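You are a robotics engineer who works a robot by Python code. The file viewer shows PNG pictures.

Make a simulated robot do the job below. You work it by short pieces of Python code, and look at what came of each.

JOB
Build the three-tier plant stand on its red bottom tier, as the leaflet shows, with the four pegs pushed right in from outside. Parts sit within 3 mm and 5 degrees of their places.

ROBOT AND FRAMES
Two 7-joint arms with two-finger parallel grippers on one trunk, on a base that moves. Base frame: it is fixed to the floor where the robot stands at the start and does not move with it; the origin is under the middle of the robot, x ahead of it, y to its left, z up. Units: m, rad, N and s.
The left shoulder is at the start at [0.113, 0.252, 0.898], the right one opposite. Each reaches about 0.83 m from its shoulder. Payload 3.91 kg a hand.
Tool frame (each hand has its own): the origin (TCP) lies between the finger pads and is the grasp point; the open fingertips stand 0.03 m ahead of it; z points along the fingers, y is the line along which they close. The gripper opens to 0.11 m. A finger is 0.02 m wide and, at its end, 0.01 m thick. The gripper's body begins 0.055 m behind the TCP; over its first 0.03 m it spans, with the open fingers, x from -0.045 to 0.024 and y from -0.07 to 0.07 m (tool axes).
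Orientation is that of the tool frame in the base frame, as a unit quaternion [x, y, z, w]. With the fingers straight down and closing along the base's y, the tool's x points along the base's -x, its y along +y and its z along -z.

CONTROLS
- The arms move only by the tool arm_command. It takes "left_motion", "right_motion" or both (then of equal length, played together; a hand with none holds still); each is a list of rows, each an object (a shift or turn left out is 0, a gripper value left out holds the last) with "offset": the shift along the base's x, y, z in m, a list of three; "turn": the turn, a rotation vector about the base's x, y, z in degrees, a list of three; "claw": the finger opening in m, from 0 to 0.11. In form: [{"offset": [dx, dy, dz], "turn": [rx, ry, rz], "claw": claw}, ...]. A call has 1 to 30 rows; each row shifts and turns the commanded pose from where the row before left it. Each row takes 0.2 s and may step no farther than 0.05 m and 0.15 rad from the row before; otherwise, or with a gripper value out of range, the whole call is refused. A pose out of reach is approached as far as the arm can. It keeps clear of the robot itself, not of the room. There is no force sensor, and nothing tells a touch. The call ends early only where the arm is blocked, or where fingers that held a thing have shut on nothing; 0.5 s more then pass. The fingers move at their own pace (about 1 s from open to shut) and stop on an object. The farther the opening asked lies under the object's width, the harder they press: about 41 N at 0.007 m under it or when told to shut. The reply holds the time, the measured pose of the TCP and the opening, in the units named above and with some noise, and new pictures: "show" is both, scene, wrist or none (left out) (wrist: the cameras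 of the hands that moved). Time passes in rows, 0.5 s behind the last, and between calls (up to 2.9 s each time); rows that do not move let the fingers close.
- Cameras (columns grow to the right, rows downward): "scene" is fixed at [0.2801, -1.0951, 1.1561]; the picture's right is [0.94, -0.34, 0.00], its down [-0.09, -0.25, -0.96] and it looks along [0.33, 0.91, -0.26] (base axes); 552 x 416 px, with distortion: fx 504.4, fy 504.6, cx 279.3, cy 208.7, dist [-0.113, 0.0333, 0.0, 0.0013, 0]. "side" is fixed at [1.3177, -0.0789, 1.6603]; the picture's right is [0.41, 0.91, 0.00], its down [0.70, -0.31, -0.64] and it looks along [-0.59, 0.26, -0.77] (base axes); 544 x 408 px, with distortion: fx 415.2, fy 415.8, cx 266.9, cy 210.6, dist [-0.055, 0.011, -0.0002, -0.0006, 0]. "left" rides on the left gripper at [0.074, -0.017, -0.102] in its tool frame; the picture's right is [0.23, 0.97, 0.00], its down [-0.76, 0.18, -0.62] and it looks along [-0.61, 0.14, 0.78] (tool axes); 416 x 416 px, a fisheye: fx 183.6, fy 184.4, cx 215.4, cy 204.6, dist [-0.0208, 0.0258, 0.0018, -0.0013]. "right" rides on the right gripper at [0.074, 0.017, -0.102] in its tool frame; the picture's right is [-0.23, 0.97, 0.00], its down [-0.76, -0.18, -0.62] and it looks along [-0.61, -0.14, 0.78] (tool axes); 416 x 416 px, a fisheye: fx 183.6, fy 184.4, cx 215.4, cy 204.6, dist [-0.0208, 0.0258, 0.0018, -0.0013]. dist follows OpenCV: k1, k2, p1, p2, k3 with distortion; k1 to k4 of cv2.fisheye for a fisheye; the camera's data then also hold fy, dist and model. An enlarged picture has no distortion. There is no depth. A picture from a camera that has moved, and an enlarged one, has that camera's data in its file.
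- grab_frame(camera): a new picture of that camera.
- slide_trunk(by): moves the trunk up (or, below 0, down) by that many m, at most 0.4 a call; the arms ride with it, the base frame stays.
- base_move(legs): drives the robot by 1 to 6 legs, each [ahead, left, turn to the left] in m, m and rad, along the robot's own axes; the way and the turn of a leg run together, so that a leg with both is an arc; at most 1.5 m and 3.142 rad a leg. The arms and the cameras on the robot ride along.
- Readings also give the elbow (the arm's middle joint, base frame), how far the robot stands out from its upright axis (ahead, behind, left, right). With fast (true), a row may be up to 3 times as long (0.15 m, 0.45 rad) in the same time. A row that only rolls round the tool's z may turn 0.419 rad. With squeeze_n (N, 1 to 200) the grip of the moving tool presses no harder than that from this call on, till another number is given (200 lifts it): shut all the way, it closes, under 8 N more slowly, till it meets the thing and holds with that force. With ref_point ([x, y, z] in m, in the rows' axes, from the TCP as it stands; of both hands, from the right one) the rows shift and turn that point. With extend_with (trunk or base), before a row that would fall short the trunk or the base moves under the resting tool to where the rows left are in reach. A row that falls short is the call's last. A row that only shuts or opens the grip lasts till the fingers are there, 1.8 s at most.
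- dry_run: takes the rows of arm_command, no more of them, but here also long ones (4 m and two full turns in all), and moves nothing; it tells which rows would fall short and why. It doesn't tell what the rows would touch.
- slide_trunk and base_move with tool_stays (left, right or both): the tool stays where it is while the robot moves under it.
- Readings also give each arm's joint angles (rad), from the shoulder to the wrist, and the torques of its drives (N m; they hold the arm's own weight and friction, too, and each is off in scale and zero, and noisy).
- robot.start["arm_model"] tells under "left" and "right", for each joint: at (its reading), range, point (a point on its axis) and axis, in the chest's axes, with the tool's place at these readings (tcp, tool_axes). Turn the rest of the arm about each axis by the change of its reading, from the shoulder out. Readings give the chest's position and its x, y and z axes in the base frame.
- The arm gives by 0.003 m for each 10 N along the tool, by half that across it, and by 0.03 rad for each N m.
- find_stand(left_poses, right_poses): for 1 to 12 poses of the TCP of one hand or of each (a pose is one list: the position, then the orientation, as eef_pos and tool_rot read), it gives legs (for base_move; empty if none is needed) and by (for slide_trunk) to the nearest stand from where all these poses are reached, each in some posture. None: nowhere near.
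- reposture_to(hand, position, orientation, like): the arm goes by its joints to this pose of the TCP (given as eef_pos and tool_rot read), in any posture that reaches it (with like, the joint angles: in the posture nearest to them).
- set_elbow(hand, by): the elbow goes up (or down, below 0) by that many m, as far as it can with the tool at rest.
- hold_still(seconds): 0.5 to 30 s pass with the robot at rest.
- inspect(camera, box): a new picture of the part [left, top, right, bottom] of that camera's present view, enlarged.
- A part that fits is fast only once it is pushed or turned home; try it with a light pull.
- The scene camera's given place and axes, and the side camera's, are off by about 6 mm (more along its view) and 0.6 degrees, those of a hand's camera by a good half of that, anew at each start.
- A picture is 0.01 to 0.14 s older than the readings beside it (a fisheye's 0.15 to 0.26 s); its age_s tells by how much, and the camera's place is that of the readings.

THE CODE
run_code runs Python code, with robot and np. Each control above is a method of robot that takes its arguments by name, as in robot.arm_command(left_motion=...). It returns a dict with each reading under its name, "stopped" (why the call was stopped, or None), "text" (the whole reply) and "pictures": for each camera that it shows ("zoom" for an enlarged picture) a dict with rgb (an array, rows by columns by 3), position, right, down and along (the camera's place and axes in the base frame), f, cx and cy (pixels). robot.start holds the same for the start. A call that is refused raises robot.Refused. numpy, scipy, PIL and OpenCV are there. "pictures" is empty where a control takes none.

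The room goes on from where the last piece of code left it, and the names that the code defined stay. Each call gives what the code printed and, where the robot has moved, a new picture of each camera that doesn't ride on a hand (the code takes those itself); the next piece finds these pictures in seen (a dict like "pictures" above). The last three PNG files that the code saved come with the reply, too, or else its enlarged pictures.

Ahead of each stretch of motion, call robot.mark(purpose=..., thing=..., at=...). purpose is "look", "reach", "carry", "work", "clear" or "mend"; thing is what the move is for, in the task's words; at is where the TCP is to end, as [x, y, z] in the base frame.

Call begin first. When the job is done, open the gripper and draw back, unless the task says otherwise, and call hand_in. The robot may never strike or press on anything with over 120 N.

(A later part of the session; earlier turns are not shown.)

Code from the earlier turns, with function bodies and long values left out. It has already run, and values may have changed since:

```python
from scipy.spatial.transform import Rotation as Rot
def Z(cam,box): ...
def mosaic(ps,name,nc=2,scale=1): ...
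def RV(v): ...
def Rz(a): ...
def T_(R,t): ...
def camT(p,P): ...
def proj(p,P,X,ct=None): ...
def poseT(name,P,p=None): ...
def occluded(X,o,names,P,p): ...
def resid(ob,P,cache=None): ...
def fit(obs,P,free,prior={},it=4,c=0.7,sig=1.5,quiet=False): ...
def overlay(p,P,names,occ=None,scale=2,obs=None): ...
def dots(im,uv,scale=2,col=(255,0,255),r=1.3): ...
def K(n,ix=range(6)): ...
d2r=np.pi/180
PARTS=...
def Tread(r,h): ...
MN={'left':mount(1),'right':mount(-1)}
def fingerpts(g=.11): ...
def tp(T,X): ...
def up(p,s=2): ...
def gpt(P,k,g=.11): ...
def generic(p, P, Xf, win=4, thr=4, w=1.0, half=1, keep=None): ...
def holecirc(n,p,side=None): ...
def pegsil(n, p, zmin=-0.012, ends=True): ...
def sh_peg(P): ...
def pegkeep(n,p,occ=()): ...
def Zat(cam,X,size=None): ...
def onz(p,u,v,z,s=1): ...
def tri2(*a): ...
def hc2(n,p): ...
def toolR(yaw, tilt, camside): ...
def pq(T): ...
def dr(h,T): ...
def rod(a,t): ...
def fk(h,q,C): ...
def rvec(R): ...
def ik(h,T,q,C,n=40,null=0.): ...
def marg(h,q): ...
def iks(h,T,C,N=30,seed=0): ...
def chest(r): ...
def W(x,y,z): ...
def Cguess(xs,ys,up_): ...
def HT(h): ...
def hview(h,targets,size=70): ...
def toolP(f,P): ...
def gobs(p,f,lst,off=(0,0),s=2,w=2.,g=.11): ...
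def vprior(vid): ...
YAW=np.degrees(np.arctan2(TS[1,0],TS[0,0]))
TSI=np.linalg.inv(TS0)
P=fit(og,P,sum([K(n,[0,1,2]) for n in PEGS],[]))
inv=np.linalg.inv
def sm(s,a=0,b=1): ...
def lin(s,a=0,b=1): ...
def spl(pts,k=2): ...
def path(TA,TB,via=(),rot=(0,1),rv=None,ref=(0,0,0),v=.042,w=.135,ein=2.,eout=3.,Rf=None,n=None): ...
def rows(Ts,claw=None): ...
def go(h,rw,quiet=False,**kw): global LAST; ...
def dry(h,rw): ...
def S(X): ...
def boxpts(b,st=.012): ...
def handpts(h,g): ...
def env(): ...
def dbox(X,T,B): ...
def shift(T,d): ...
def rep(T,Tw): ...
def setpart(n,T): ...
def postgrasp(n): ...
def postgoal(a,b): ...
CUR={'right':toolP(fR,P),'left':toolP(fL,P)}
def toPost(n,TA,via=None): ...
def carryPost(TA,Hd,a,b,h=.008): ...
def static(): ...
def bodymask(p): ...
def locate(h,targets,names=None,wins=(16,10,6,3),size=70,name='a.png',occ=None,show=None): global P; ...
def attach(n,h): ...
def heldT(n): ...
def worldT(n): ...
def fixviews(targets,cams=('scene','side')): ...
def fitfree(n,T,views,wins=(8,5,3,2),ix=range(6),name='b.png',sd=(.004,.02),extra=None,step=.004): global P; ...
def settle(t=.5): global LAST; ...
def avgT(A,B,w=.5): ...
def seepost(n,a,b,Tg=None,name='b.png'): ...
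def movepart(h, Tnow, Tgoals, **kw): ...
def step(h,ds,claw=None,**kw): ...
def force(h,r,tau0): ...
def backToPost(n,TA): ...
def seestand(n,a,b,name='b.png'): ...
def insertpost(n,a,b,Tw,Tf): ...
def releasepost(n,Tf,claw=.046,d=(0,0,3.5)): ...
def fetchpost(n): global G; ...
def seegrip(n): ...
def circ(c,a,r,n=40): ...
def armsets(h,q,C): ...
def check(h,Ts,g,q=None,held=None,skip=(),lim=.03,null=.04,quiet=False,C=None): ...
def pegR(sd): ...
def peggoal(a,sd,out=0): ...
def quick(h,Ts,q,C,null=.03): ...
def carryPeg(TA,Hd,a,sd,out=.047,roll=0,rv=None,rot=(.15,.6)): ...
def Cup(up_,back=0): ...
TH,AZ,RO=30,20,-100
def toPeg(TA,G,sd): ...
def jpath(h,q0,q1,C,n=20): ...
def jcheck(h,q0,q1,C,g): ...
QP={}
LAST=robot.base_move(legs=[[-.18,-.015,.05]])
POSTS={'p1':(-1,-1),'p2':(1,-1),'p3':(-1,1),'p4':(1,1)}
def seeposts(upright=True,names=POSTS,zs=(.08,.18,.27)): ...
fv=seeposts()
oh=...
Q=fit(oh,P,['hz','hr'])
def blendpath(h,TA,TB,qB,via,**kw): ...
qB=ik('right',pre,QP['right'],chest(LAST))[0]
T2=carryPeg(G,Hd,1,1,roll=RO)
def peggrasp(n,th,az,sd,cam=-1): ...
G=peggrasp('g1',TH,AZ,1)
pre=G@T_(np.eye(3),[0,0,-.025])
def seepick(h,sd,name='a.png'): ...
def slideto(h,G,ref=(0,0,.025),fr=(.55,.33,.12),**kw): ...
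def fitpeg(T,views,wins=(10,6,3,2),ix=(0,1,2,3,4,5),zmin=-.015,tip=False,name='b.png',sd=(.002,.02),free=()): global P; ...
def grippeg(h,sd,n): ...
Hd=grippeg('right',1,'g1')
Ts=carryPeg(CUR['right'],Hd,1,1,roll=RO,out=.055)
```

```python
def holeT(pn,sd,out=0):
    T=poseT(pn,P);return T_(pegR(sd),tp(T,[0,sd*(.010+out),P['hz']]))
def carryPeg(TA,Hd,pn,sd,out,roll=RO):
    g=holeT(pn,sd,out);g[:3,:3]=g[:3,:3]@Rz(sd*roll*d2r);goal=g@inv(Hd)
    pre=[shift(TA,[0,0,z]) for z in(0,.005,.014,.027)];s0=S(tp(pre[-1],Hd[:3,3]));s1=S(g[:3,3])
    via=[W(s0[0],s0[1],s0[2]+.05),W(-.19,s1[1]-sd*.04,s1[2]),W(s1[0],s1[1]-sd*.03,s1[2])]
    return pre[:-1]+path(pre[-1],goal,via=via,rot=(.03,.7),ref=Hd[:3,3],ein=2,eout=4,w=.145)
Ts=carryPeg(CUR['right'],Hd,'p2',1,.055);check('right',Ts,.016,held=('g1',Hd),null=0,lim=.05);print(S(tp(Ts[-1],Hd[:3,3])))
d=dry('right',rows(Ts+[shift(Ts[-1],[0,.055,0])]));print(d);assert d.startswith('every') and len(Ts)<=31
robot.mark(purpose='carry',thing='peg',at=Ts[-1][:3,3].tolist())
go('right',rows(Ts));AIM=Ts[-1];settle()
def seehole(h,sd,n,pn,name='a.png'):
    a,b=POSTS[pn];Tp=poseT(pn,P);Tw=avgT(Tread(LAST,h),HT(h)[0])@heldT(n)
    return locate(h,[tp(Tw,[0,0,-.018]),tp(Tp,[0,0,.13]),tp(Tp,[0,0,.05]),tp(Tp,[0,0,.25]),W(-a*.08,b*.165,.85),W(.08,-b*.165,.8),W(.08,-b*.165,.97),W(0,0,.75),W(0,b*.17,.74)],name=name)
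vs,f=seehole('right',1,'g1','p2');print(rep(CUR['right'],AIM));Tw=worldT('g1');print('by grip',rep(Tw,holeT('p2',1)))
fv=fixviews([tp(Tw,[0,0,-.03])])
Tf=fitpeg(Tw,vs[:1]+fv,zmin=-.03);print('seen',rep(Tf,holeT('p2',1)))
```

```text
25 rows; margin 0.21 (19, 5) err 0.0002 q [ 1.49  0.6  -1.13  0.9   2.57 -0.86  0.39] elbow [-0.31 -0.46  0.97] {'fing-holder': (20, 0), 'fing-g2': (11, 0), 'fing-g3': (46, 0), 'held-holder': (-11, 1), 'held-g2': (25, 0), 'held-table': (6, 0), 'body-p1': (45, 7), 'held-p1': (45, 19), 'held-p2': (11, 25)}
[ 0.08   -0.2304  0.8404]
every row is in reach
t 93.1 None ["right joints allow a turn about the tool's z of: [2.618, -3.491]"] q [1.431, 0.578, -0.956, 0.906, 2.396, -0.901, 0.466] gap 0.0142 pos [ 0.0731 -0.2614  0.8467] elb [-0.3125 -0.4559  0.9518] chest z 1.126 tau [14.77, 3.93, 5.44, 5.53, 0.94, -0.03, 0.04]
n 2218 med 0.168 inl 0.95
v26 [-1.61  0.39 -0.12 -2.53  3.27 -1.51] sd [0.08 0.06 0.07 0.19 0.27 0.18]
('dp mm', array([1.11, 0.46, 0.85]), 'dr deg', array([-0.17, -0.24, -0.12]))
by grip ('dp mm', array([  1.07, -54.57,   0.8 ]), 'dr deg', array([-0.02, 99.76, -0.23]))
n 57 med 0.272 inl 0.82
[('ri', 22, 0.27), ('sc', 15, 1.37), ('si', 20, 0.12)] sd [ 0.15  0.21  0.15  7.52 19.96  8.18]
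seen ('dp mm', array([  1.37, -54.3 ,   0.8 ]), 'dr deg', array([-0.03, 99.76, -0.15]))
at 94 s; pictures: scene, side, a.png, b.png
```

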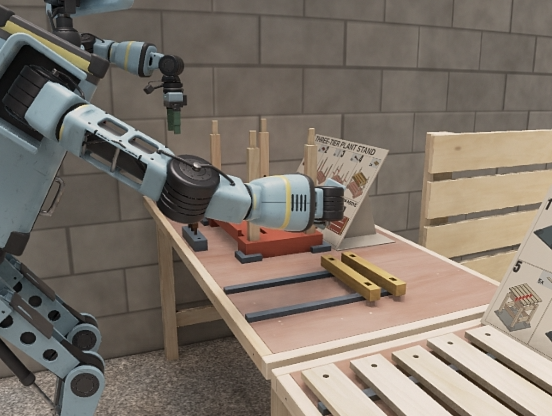

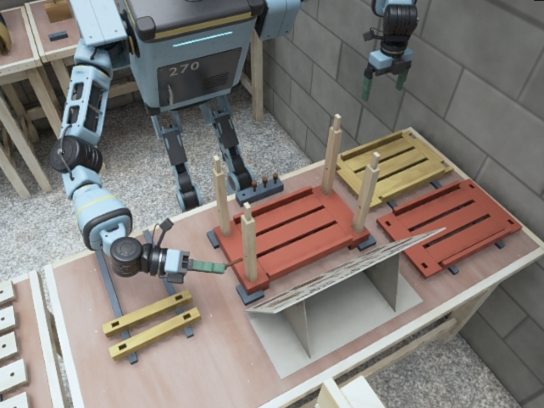

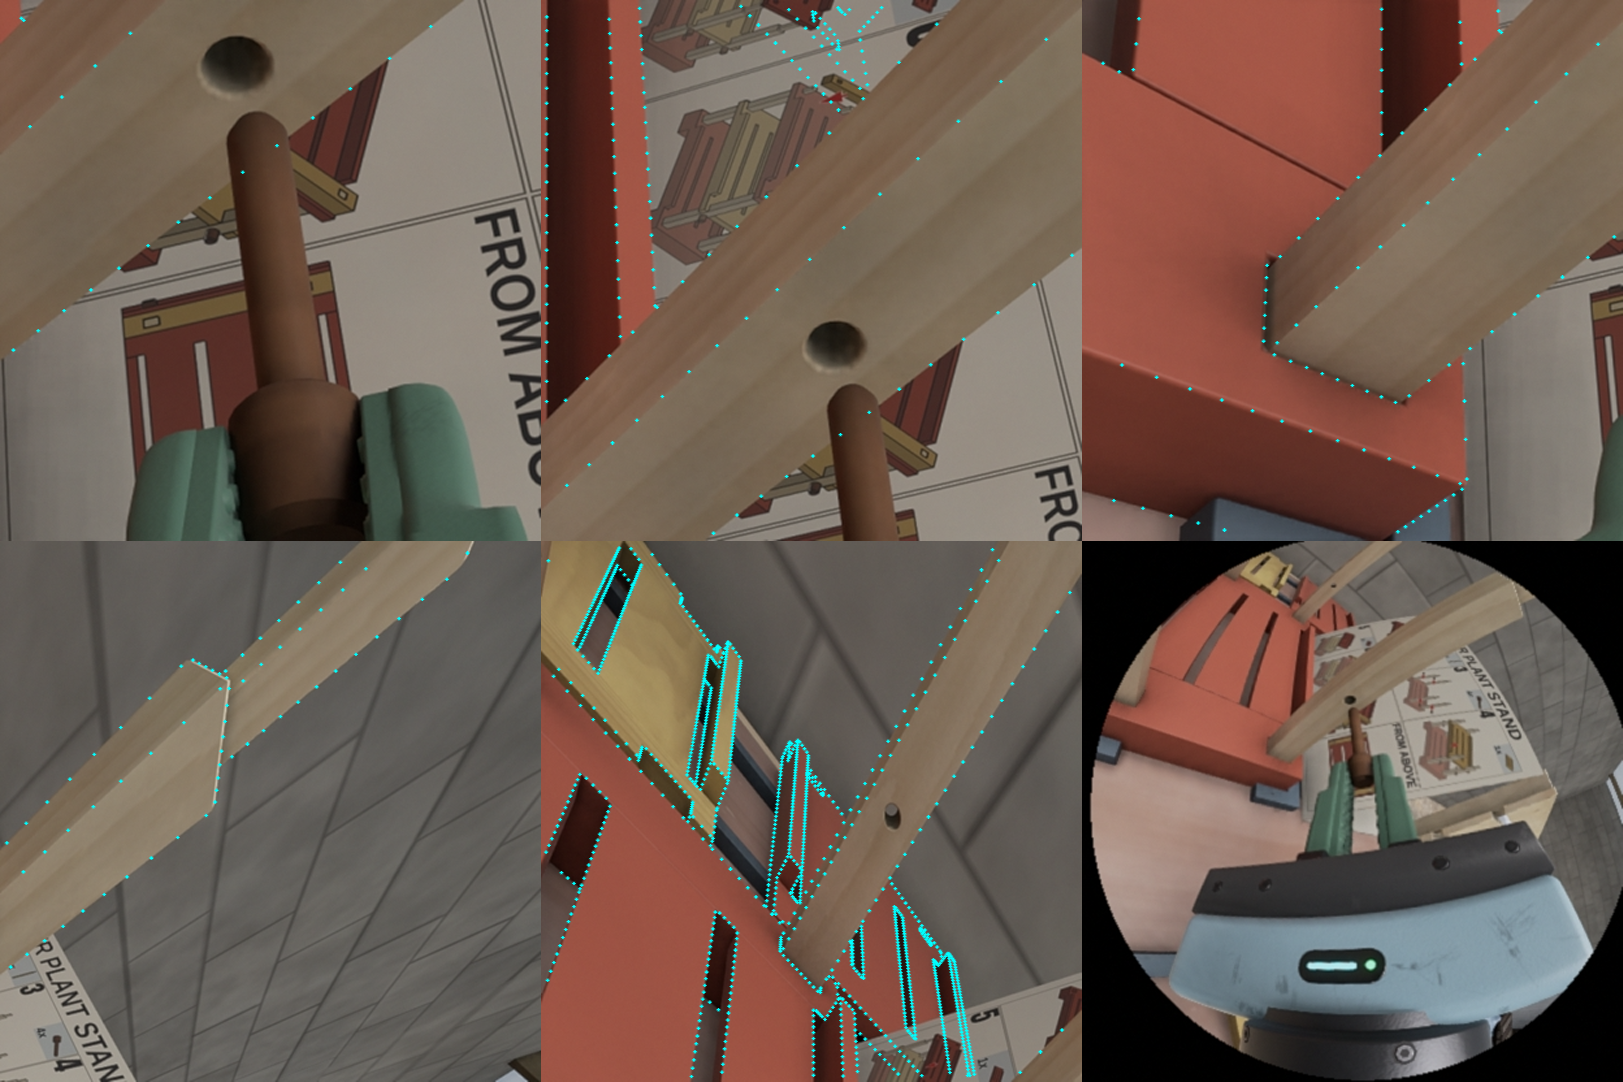

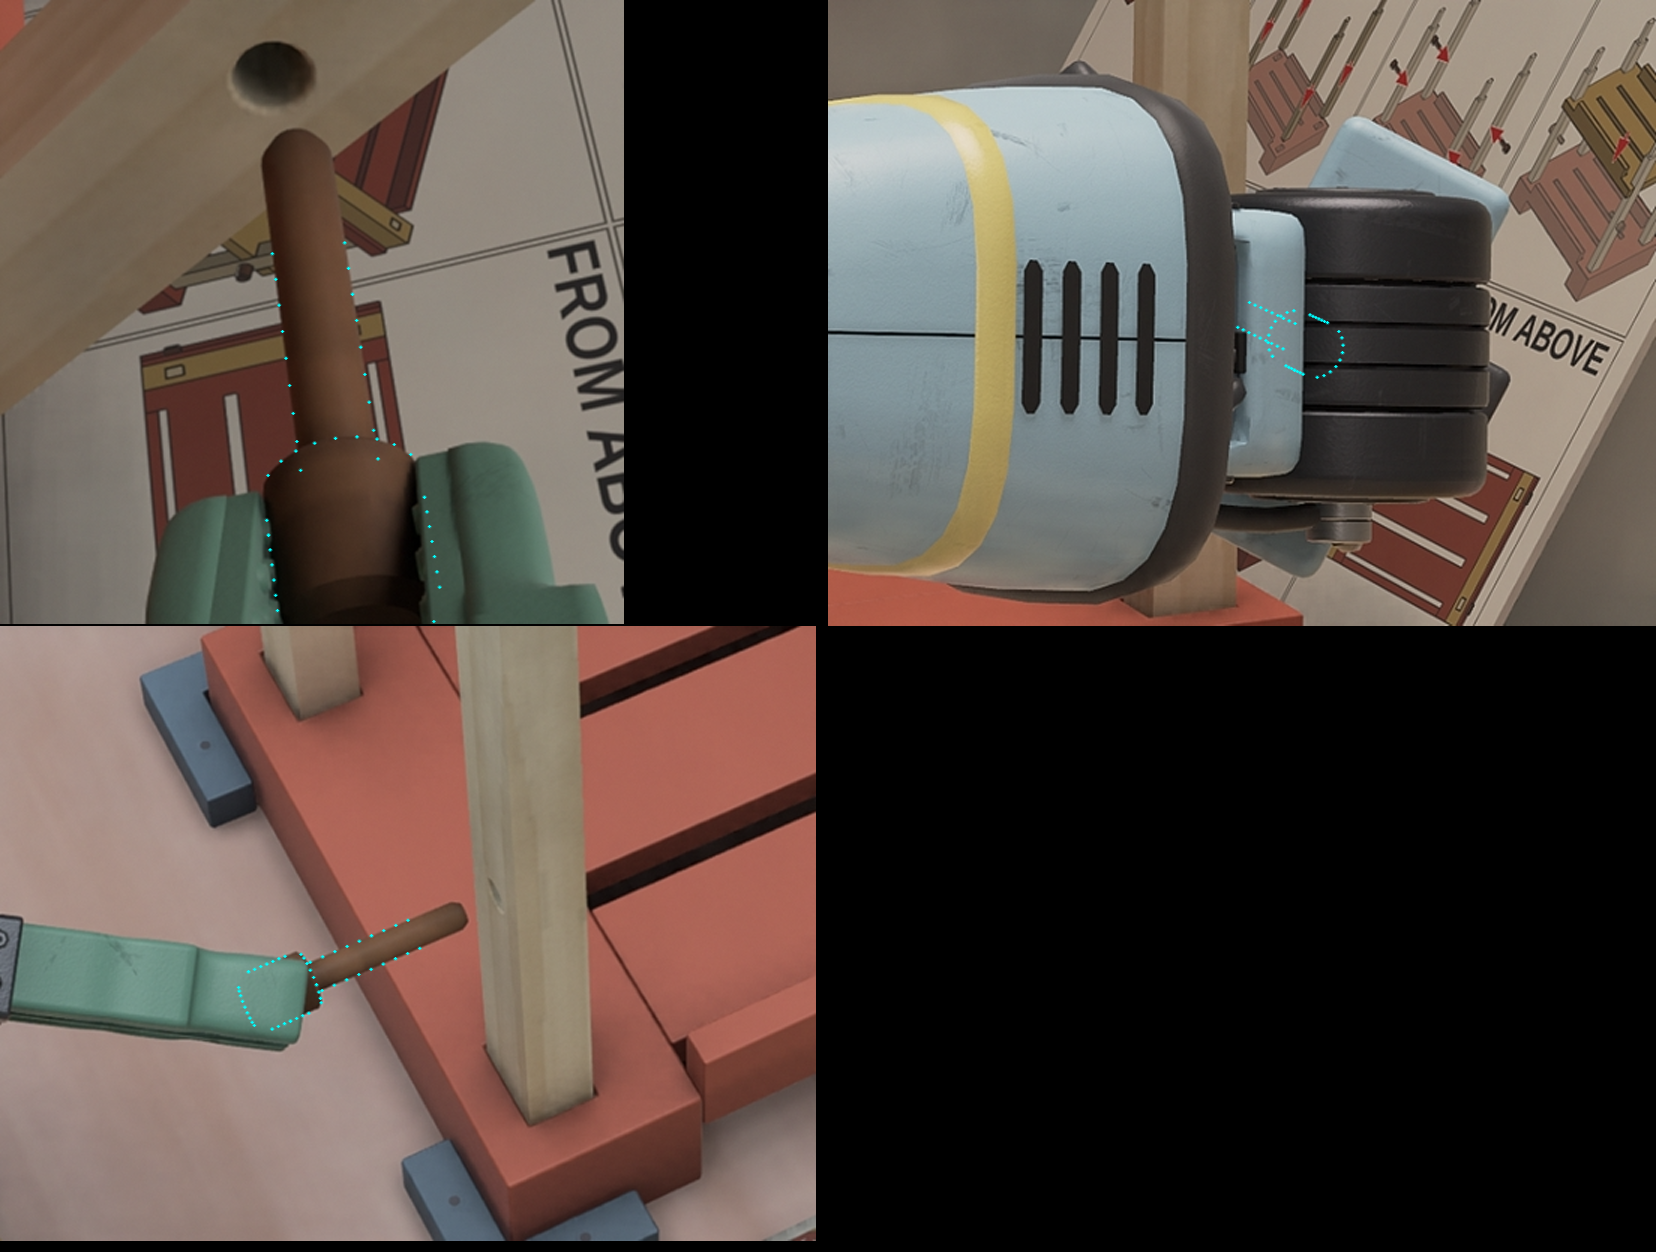

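```python
P['gL']=.045
def pegerr(T,pn,sd):
    Hh=holeT(pn,sd);return np.round((S(T[:3,3])-S(Hh[:3,3]))*1000,2),np.round((S(tp(T,[0,0,-.045]))-S(Hh[:3,3]))*1000,2)
def posttip(pn):
    T0_=poseT(pn,P);fv=fixviews([tp(T0_,[0,0,z]) for z in(.1,.27)])
    T=fitfree(pn,T0_,fv,wins=(12,8,4,2),name=None);d=np.round((S(tp(T,[0,0,.311]))-S(tp(T0_,[0,0,.311])))*1000,2);print('post tip moved',d);return d
def seepeg(h,sd,n,pn):
    settle();vs,f=seehole(h,sd,n,pn,name=None);Tw=worldT(n);print('by grip: head, tip',*pegerr(Tw,pn,sd))
    fv=fixviews([holeT(pn,sd)[:3,3]]);d=posttip(pn)
    PARTS['_']=(sh_peg,Tw);[P.__setitem__(k,0.) for k in K('_')]
    mosaic([dots(up(p,1.5),proj(p,P,pegsil('_',p,-.043)(P)[0]),1.5,(0,255,255),1) for p in vs[:2]+fv],'a.png');del PARTS['_']
    return Tw,d
TAU0=np.array(LAST['right_joint torques'])
e=pegerr(avgT(Tw,Tf),'p2',1);print(e);e=(e[0]+e[1])/2
robot.mark(purpose='work',thing='peg',at=shift(CUR['right'],[0,.0545,0])[:3,3].tolist())
step('right',[[-e[0],5,-e[2]],[0,5,0],[0,6,0]])
Tw,d=seepeg('right',1,'g1','p2');print(force('right',LAST,TAU0))
```

```text
(array([  1.22, -54.43,   0.8 ]), array([ 1.29, -9.43,  0.68]))
t 94.5 None ["right joints allow a turn about the tool's z of: [2.618, -3.665]"] q [1.422, 0.567, -0.962, 0.942, 2.381, -0.862, 0.487] gap 0.0142 pos [ 0.0723 -0.2452  0.8471] elb [-0.3125 -0.4511  0.9534] chest z 1.126 tau [14.63, 4.64, 5.55, 5.36, 1.0, 0.0, 0.03]
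n 1933 med 0.178 inl 0.95
v27 [-1.69 -0.04 -0.13 -1.45  0.72 -0.12] sd [0.09 0.06 0.08 0.2  0.3  0.18]
by grip: head, tip [ -0.32 -39.5    0.03] [-0.24  5.5  -0.08]
n 309 med 0.198 inl 0.91
[('sc', 21, 0.35), ('sc', 100, 0.19), ('si', 83, 0.13), ('si', 105, 0.34)] sd [0.24 0.15 0.12 0.68 0.98 4.46]
post tip moved [-0.03 -0.12 -0.02]
[ 1.8  0.3 -0.5]
at 95 s; pictures: scene, side, a.png
```

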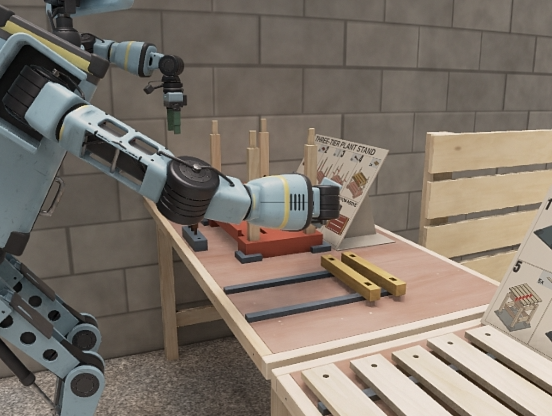

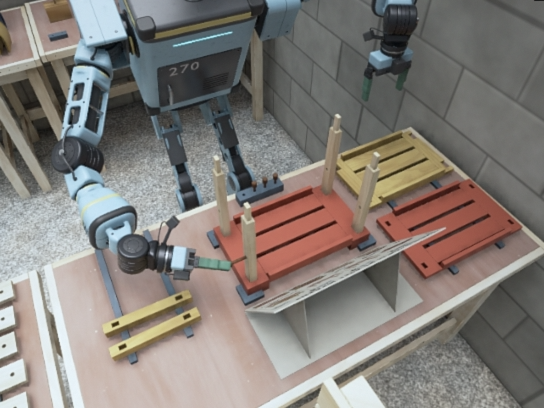

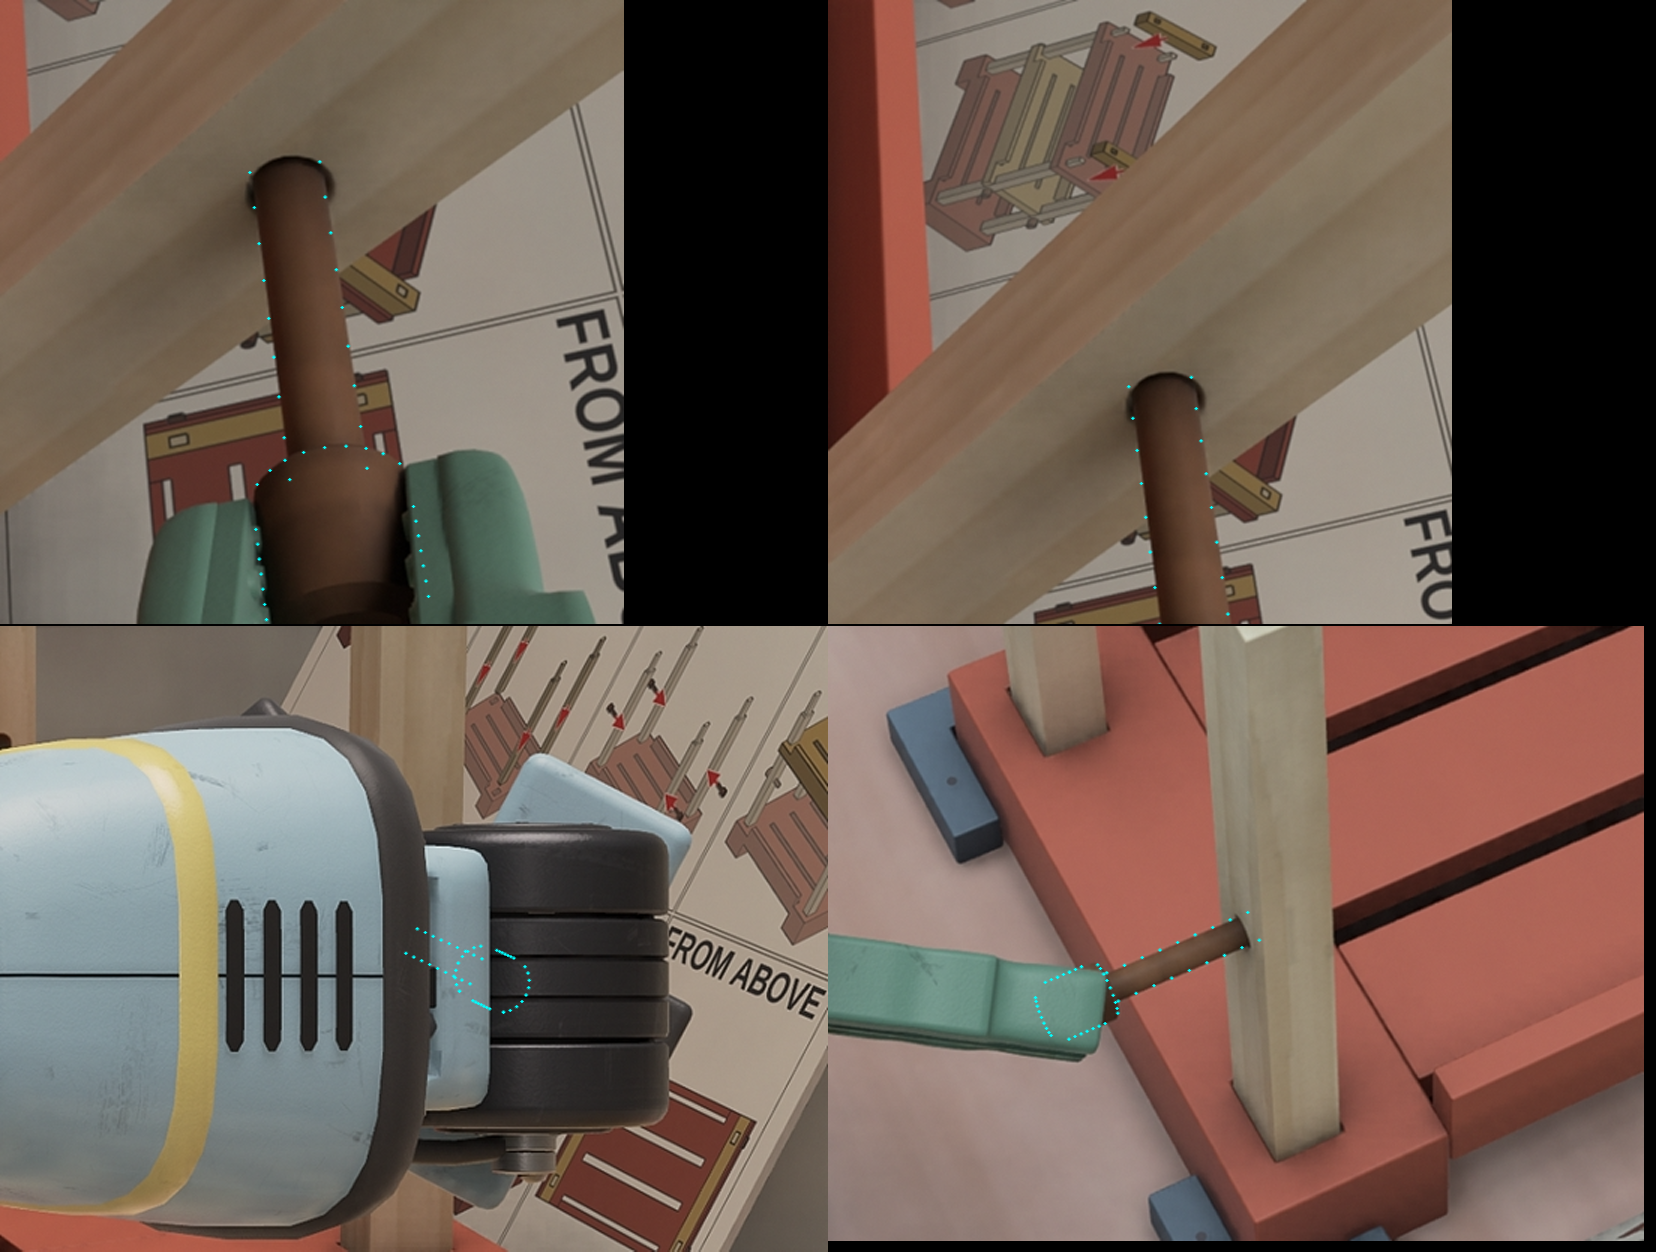

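```python
step('right',[[.1,7,0],[.1,10,0],[0,10,0],[0,8,0],[0,4.5,0]])
Tw,d=seepeg('right',1,'g1','p2');print(force('right',LAST,TAU0))
```

```text
t 96.4 None ["right joints allow a turn about the tool's z of: [2.618, -3.665]"] q [1.417, 0.527, -0.979, 0.997, 2.335, -0.778, 0.539] gap 0.0142 pos [ 0.0716 -0.2059  0.8462] elb [-0.3098 -0.4388  0.9478] chest z 1.126 tau [15.27, 3.39, 5.53, 5.71, 0.96, 0.06, 0.07]
n 1444 med 0.259 inl 0.91
v28 [-1.63  0.52  1.86 -0.66 -1.57  0.32] sd [0.11 0.08 0.12 0.26 0.43 0.27]
by grip: head, tip [ 0.15 -0.23 -0.11] [ 0.21 44.77 -0.18]
n 319 med 0.194 inl 0.9
[('sc', 31, 0.15), ('sc', 101, 0.21), ('si', 78, 0.14), ('si', 109, 0.27)] sd [0.19 0.14 0.12 0.65 0.78 4.42]
post tip moved [-0.    1.91  0.04]
[ 3.9  2.3 -0.7]
at 97 s; pictures: scene, side, a.png
```

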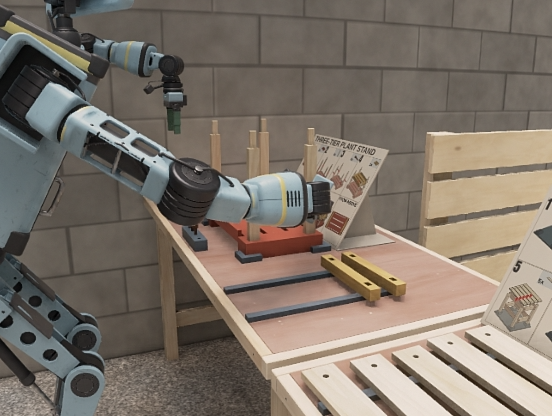

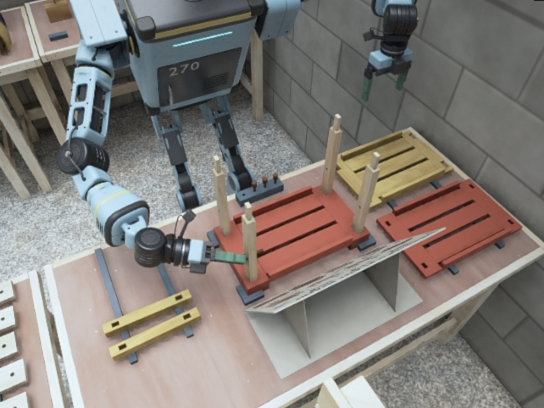

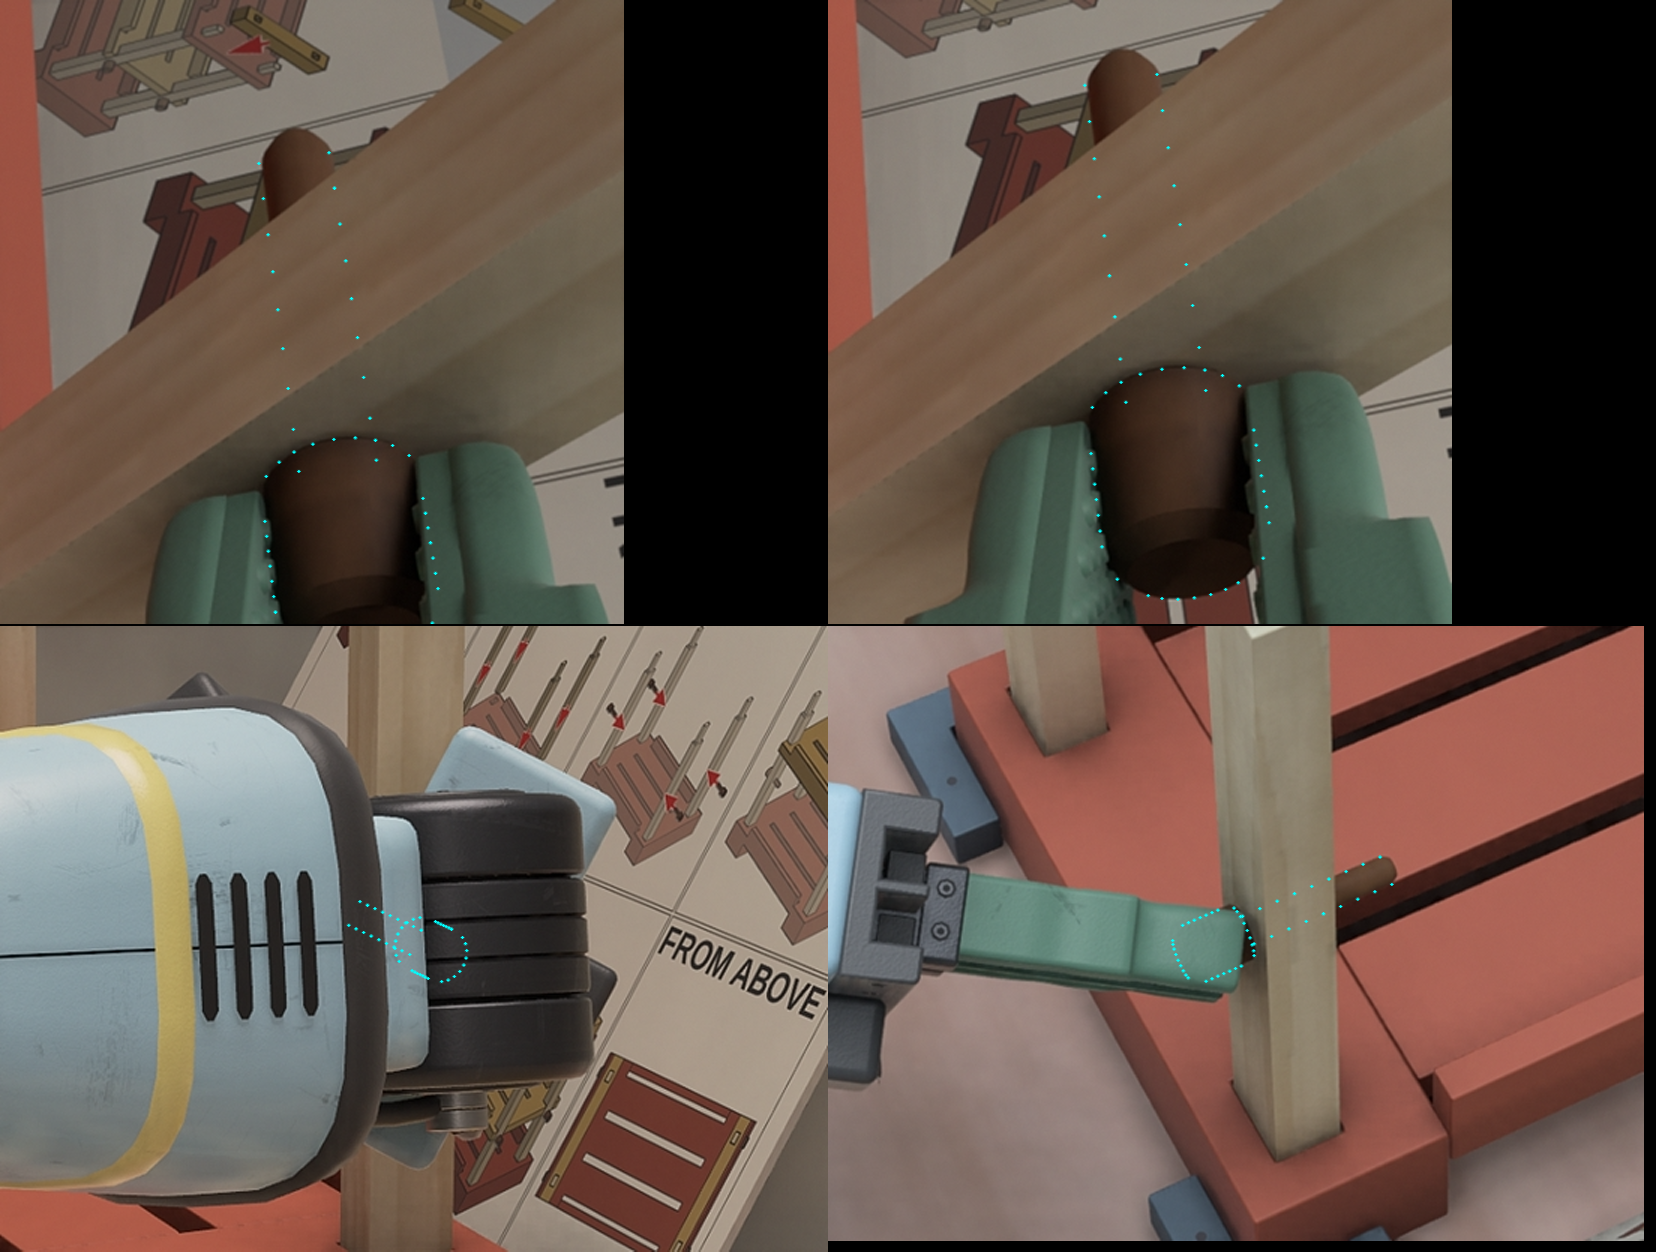

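```python
TAU0=np.array(LAST['right_joint torques'])
step('right',[[0,4,0],[0,3.5,0]]);settle();print(force('right',LAST,TAU0))
pp=Zat('side',holeT('p2',1)[:3,3],size=50);pt=Zat('side',tp(poseT('p2',P),[0,0,.29]),size=50)
step('right',[[0,-5,0],[0,-3.5,0],[0,-1.5,0]])
Tw,d=seepeg('right',1,'g1','p2');print(force('right',LAST,TAU0))
pp2=Zat('side',holeT('p2',1)[:3,3],size=50);pt2=Zat('side',tp(poseT('p2',P),[0,0,.29]),size=50)
mosaic([overlay(p,P,['p2'],scale=1.3) for p in(pp,pt,pp2,pt2)],'b.png')
```

```text
t 97.6 None ["right joints allow a turn about the tool's z of: [2.618, -3.665]"] q [1.417, 0.524, -0.984, 1.009, 2.325, -0.761, 0.55] gap 0.0142 pos [ 0.0721 -0.2009  0.8466] elb [-0.3082 -0.4391  0.9479] chest z 1.1258 tau [15.0, -0.16, 4.34, 7.56, 0.98, -0.26, 0.14]
[-1.   5.4 -0.1]
t 98.9 None ["right joints allow a turn about the tool's z of: [2.618, -3.665]"] q [1.414, 0.531, -0.972, 1.0, 2.33, -0.782, 0.541] gap 0.0142 pos [ 0.0712 -0.2076  0.8465] elb [-0.3077 -0.4435  0.9471] chest z 1.1262 tau [15.26, 3.64, 5.35, 5.56, 1.07, -0.02, 0.01]
n 1501 med 0.196 inl 0.95
v29 [-0.76  0.4   1.43 -1.28  0.28 -1.12] sd [0.1  0.06 0.07 0.22 0.35 0.18]
by grip: head, tip [-0.73 -1.64  0.1 ] [-0.64 43.36 -0.01]
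n 318 med 0.196 inl 0.92
[('sc', 30, 0.2), ('sc', 102, 0.21), ('si', 78, 0.15), ('si', 108, 0.29)] sd [0.19 0.14 0.12 0.65 0.78 4.41]
post tip moved [-0.44 -0.38 -0.  ]
[ 0.2  1.  -0.2]
at 99 s; pictures: scene, side, a.png, b.png
```

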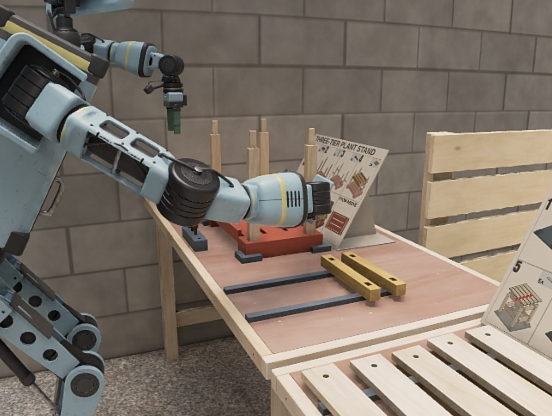

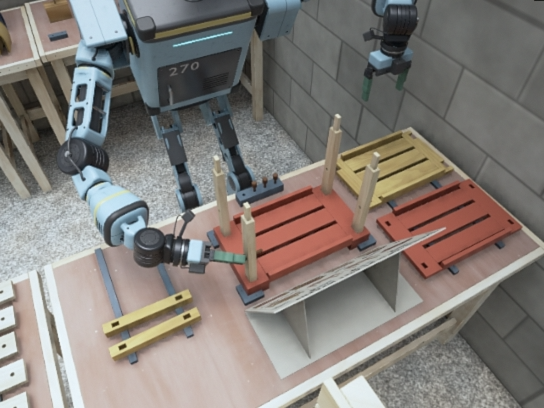

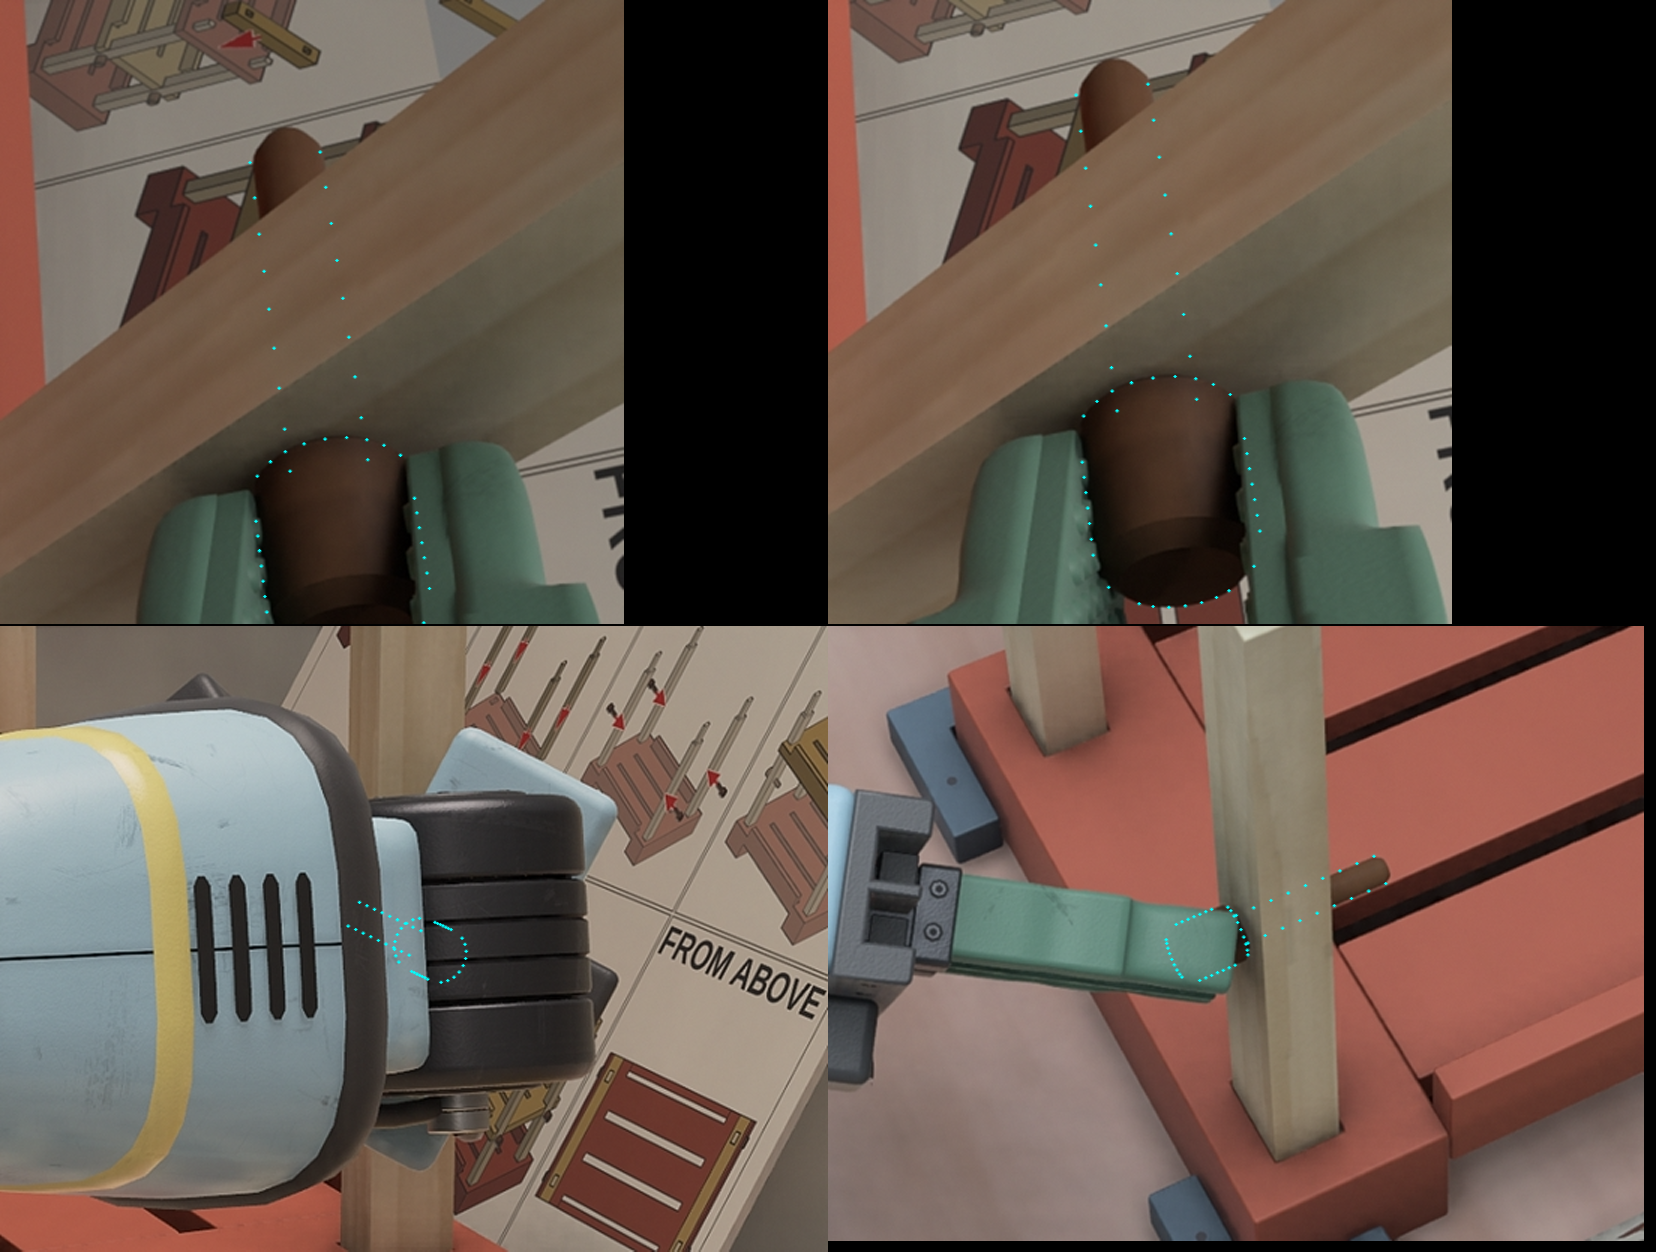

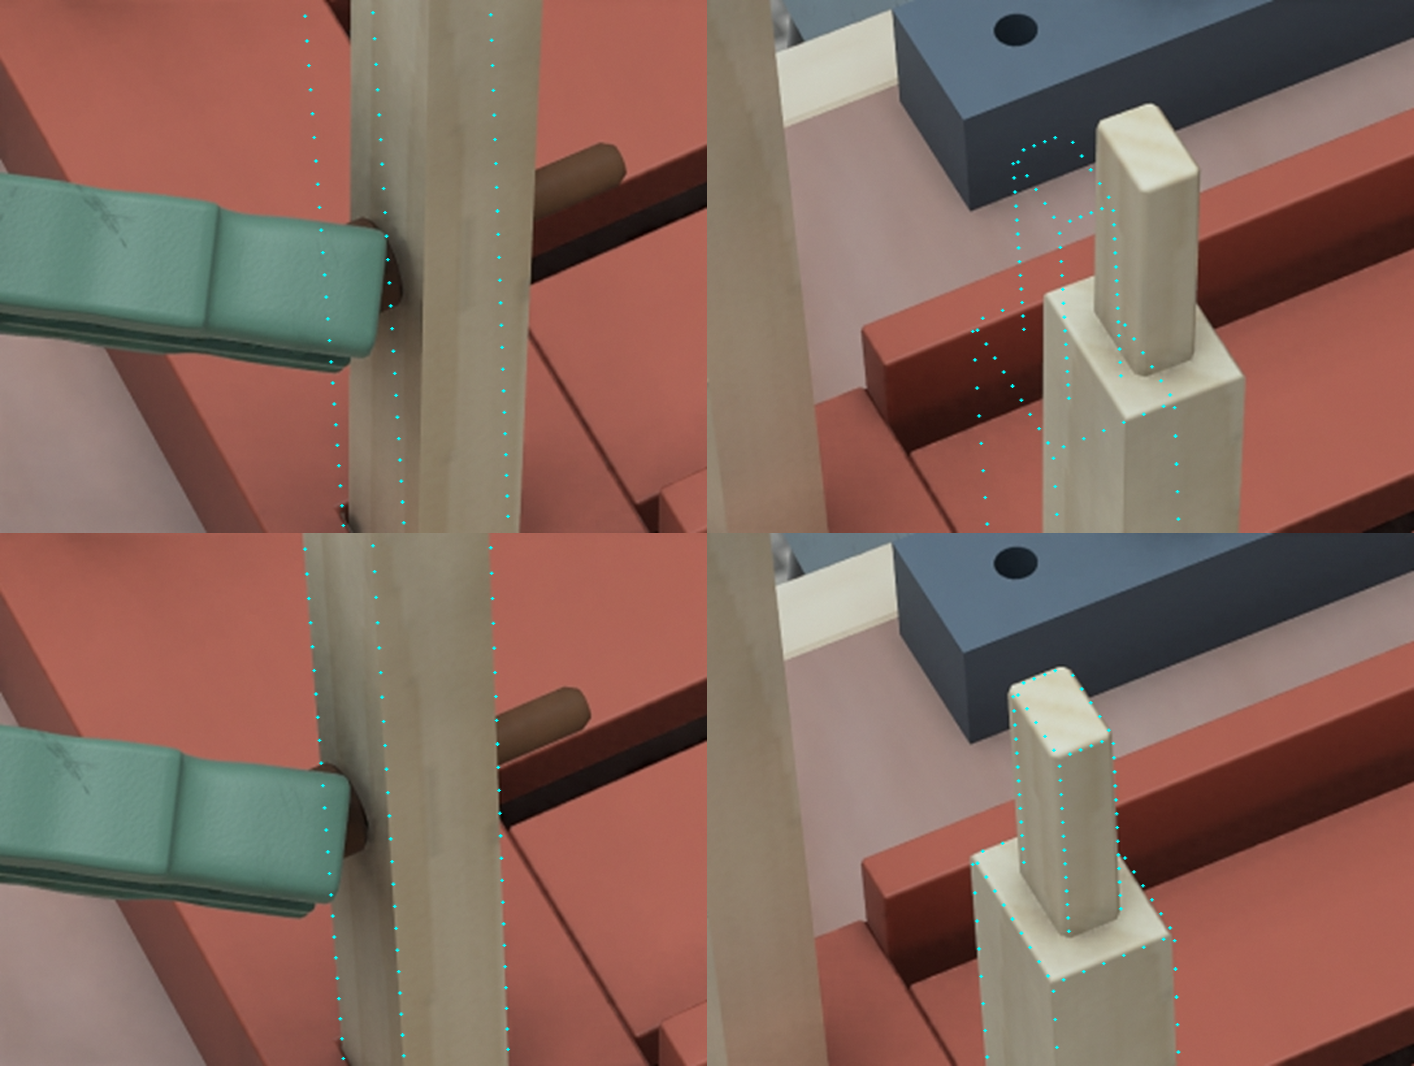

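```python
step('right',[[.4,1.8,0],[0,1,0]])
settle();vs,f=seehole('right',1,'g1','p2',name=None);print(pegerr(worldT('g1'),'p2',1));posttip('p2')
def toPeg(TA,G,sd):
    s0=S(TA[:3,3]);s1=S(G[:3,3]);z=TSI[:3,:3]@TA[:3,2];zg=TSI[:3,:3]@G[:3,2]
    via=[W(*(s0-.06*z)),W(-.205,s0[1]-sd*.05,s0[2]),W(*(s1-.04*zg))]
    return path(TA,G,via=via,rot=(.3,.9),eout=4,ein=3)
setpart('g1',holeT('p2',1))
G=peggrasp('g2',TH,AZ,1);pre=G@T_(np.eye(3),[0,0,-.025]);Ts=toPeg(CUR['right'],pre,1);check('right',Ts,.03,null=0,lim=.05);d=dry('right',rows(Ts+[G]));print(d);assert d.startswith('every')
robot.mark(purpose='clear',thing='peg',at=CUR['right'][:3,3].tolist())
go('right',[dict(claw=.03)])
mosaic([Zat('side',holeT('p2',1)[:3,3],size=50),Z('right',[170,110,250,190])],'a.png',scale=1.5)
```

```text
t 100.4 None ["right joints allow a turn about the tool's z of: [2.618, -3.665]"] q [1.431, 0.534, -1.014, 0.997, 2.374, -0.768, 0.522] gap 0.0143 pos [ 0.0729 -0.2069  0.8475] elb [-0.3033 -0.4402  0.9522] chest z 1.1263 tau [15.83, 3.8, 6.08, 5.77, 0.86, -0.01, 0.07]
n 1449 med 0.243 inl 0.92
v30 [-1.62  1.38  1.22 -1.67  0.29 -0.05] sd [0.11 0.07 0.11 0.25 0.36 0.22]
(array([ 0.1 , -0.16,  0.38]), array([ 0.18, 44.83,  0.27]))
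n 316 med 0.197 inl 0.9
[('sc', 29, 0.19), ('sc', 102, 0.21), ('si', 80, 0.12), ('si', 105, 0.25)] sd [0.19 0.14 0.12 0.67 0.8  4.37]
post tip moved [ 0.35  0.94 -0.01]
24 rows; margin 0.35 (19, 4) err 0.0002 q [ 1.5   0.51 -1.44  2.04  0.94 -1.15  0.25] elbow [-0.3  -0.43  0.96] {'fing-p2': (0, 0), 'fing-g1': (5, 0), 'fing-p1': (48, 6), 'fing-g2': (12, 24), 'fing-g3': (28, 24), 'fing-holder': (43, 24)}
every row is in reach
t 101.4 None ["right joints allow a turn about the tool's z of: [2.618, -3.665]"] q [1.431, 0.534, -1.014, 0.997, 2.374, -0.768, 0.524] gap 0.0303 pos [ 0.0729 -0.207   0.8478] elb [-0.3033 -0.4402  0.9522] chest z 1.1263 tau [15.39, 3.69, 5.84, 5.49, 0.92, 0.03, 0.03]
at 101 s; pictures: scene, side, a.png
```

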